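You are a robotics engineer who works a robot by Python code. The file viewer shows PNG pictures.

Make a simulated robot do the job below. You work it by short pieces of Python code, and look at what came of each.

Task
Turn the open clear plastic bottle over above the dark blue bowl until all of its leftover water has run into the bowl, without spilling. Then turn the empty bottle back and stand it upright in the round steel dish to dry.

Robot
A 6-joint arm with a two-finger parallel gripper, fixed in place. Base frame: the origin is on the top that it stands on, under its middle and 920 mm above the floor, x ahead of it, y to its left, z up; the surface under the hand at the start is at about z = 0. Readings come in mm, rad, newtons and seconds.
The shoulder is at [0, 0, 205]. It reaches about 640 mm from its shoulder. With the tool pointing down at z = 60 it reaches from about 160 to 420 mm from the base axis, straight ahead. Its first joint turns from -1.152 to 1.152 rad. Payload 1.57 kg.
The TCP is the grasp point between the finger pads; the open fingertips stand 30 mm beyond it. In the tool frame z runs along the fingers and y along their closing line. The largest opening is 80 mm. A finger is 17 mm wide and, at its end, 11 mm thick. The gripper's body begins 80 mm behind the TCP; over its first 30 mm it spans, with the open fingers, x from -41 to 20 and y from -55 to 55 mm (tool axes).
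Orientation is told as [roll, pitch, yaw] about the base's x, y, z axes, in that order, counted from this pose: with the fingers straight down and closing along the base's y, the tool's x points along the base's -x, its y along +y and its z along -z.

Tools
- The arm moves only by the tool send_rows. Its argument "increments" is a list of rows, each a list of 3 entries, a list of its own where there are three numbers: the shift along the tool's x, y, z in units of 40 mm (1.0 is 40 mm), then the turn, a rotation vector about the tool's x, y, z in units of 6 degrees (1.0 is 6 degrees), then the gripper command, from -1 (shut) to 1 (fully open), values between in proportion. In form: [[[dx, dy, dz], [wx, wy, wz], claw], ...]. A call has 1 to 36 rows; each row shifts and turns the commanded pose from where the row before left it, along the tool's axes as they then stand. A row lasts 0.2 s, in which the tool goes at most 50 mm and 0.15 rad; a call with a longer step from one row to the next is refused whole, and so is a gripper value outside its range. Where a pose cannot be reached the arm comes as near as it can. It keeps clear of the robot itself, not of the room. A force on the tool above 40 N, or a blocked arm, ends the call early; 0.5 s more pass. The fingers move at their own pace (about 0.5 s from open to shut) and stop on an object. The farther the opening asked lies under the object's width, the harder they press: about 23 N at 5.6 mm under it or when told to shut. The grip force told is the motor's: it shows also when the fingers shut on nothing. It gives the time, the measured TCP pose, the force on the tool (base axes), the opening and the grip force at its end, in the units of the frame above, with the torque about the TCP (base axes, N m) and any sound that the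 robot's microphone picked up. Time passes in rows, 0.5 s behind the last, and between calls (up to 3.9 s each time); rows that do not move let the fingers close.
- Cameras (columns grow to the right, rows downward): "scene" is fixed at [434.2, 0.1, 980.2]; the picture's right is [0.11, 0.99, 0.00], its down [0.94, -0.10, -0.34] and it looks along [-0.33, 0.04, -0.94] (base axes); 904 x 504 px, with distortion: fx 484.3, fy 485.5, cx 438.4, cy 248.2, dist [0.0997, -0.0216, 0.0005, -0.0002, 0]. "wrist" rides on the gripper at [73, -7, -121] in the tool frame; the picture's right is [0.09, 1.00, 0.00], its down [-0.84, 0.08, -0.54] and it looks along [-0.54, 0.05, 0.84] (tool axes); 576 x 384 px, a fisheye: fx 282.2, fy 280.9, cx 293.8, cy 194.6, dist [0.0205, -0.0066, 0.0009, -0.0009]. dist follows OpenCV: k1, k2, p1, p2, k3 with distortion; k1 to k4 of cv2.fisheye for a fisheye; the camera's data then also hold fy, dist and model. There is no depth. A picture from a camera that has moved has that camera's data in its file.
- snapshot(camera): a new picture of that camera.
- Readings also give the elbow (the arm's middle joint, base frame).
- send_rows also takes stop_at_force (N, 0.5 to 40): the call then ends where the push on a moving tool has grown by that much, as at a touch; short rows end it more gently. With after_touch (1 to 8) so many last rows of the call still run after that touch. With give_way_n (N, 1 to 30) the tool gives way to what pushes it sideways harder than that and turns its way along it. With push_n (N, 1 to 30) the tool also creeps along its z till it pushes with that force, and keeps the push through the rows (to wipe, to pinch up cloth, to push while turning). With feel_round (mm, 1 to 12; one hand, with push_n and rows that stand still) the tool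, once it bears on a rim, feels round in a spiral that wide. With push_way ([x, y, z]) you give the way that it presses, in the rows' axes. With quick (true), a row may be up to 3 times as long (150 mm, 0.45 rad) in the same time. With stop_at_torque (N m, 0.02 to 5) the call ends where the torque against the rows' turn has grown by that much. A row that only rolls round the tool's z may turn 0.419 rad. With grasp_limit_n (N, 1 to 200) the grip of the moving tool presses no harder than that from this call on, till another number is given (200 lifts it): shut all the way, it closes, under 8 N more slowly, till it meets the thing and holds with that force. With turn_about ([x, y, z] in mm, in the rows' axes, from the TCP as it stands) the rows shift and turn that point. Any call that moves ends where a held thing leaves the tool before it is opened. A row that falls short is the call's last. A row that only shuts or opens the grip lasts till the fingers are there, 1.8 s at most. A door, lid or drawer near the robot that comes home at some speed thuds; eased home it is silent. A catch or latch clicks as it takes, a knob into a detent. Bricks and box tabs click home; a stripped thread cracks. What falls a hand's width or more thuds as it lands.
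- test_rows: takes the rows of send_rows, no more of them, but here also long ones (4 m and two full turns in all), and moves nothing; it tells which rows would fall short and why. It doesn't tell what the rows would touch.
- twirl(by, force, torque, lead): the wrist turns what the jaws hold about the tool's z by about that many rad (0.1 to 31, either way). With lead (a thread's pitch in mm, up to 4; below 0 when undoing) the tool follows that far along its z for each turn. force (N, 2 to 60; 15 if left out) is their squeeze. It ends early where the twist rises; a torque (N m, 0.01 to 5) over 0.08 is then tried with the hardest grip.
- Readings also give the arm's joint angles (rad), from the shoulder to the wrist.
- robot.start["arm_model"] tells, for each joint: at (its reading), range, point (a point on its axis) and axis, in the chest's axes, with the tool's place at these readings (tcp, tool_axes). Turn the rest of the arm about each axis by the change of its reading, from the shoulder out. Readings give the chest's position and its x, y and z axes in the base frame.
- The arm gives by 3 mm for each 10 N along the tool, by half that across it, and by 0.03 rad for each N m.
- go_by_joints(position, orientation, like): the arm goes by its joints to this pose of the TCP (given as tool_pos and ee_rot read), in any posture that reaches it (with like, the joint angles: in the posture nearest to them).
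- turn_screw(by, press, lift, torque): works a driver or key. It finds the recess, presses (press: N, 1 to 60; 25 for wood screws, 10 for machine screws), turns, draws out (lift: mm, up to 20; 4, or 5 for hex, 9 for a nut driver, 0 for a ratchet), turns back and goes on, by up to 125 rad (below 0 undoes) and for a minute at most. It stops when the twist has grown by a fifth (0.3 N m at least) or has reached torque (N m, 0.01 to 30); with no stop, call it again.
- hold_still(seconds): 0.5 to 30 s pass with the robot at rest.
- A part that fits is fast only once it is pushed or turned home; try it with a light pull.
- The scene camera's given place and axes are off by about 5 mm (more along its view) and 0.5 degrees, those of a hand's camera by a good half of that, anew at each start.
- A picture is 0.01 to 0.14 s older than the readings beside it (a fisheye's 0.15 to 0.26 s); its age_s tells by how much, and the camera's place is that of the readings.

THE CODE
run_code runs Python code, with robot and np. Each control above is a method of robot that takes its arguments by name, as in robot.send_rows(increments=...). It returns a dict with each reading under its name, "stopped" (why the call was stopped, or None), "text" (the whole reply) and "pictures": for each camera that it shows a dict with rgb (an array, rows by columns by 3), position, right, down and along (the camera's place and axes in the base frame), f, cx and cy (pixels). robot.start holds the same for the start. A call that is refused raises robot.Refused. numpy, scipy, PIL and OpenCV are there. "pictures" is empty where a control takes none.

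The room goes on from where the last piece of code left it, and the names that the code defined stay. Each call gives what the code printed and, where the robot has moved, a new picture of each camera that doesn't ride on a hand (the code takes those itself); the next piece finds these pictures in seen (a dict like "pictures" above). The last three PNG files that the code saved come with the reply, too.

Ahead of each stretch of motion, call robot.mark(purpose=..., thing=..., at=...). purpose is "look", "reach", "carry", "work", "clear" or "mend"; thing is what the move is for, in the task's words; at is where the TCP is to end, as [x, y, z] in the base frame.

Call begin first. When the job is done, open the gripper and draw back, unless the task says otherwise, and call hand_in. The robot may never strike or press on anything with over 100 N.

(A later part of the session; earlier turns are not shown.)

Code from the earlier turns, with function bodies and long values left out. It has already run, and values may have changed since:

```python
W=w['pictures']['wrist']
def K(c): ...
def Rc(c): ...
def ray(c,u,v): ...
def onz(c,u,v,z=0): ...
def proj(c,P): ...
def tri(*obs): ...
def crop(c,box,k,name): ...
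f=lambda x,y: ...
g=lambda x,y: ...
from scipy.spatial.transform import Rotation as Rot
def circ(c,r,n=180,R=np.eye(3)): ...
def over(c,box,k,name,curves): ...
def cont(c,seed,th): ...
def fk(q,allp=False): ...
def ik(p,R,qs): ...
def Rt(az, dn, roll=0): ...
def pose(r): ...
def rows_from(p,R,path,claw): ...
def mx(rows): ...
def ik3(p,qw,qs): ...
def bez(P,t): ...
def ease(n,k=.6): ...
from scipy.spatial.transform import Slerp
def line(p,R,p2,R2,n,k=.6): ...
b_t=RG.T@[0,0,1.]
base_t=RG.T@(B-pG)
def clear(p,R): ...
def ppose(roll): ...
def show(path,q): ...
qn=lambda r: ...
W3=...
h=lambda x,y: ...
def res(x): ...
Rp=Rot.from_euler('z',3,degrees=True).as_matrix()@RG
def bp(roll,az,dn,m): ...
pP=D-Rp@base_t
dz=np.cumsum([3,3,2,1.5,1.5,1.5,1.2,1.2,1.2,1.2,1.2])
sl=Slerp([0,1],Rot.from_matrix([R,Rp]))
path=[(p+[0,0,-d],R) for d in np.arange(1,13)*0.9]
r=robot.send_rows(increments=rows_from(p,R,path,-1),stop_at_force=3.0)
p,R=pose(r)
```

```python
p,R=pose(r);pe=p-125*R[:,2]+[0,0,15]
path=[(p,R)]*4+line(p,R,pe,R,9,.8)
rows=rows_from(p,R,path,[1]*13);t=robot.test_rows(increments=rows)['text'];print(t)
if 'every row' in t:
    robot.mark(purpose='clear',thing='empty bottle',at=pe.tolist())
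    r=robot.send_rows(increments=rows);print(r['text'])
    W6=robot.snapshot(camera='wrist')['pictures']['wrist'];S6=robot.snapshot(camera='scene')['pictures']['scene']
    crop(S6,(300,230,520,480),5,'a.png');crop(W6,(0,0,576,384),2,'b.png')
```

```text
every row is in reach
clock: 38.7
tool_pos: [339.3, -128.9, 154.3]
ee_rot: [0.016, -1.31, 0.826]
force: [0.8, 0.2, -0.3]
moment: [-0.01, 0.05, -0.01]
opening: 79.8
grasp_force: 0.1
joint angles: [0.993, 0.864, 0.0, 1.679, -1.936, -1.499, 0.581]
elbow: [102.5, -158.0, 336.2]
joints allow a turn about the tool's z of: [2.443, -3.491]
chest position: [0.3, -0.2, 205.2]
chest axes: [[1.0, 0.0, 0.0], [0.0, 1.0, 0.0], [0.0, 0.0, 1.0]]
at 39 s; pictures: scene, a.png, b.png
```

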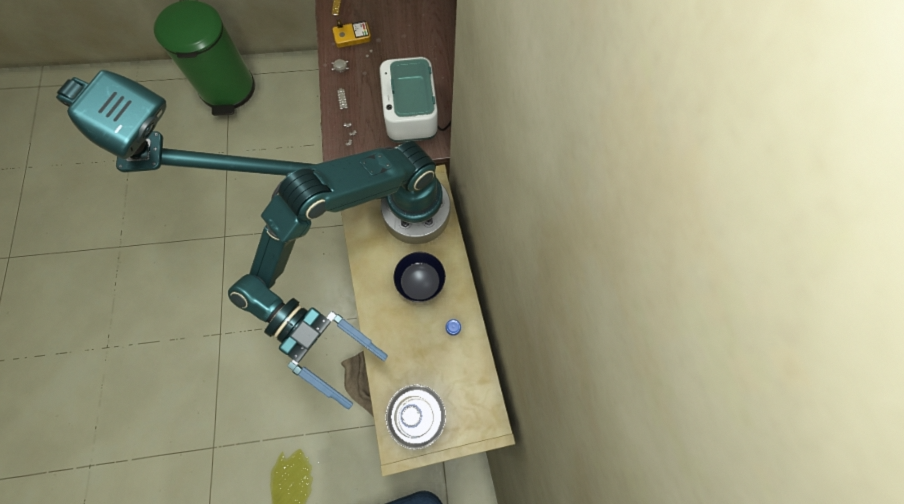

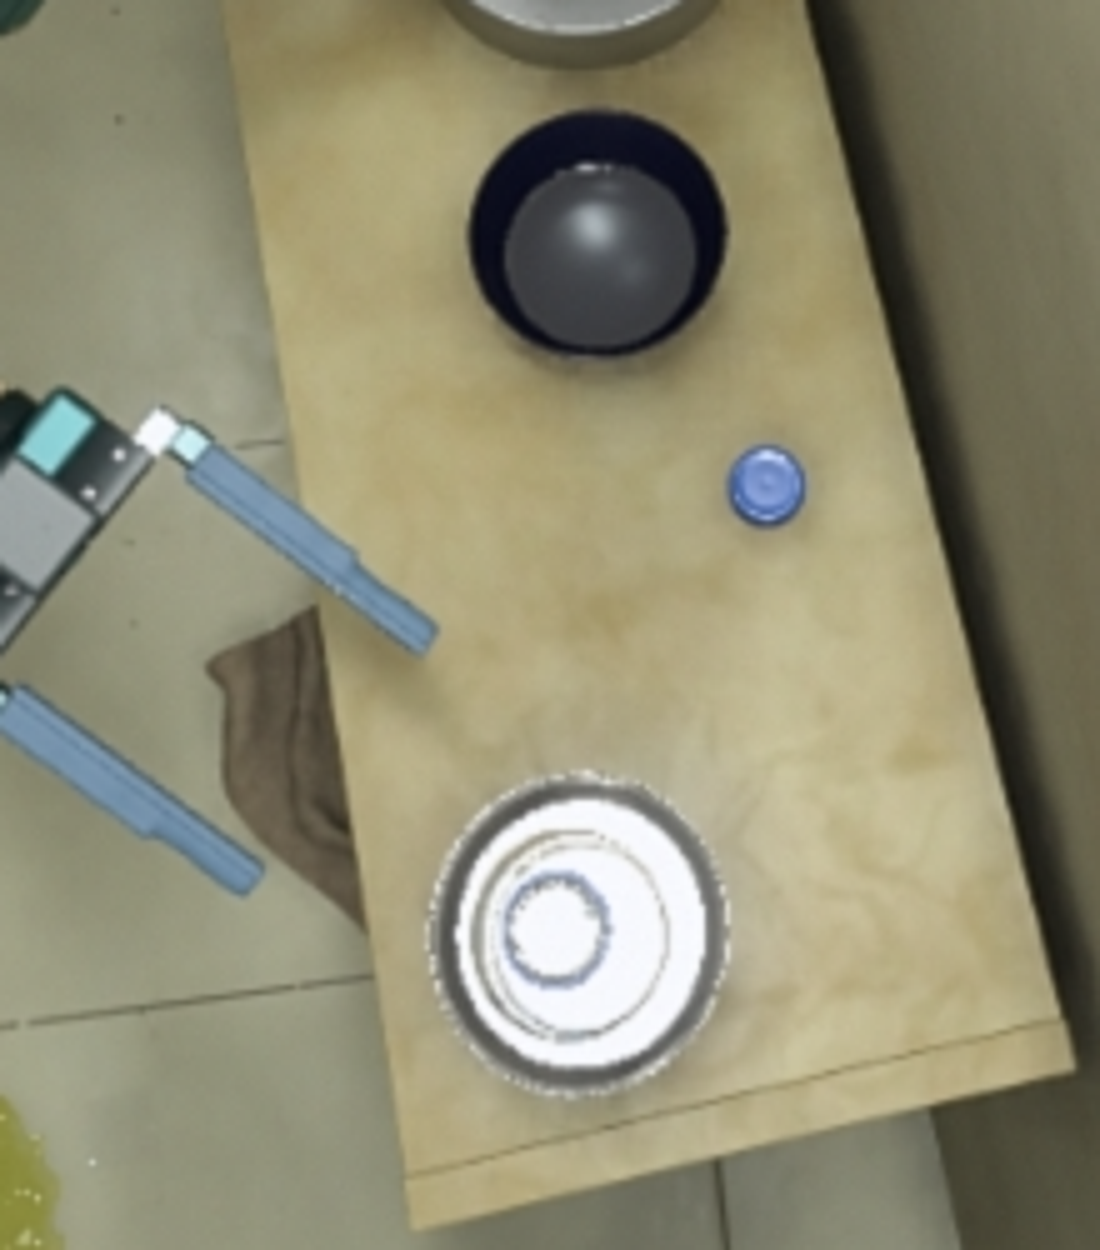

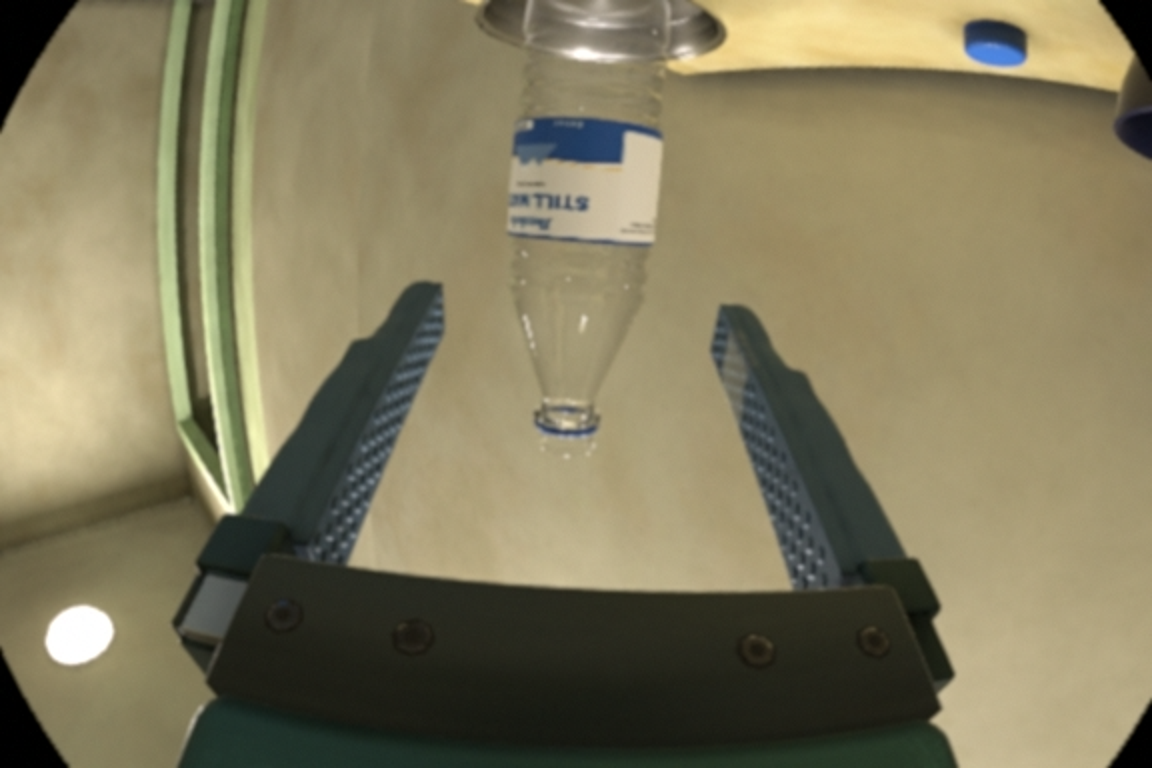

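Request:
hand_in()

```text
Handed in.
```

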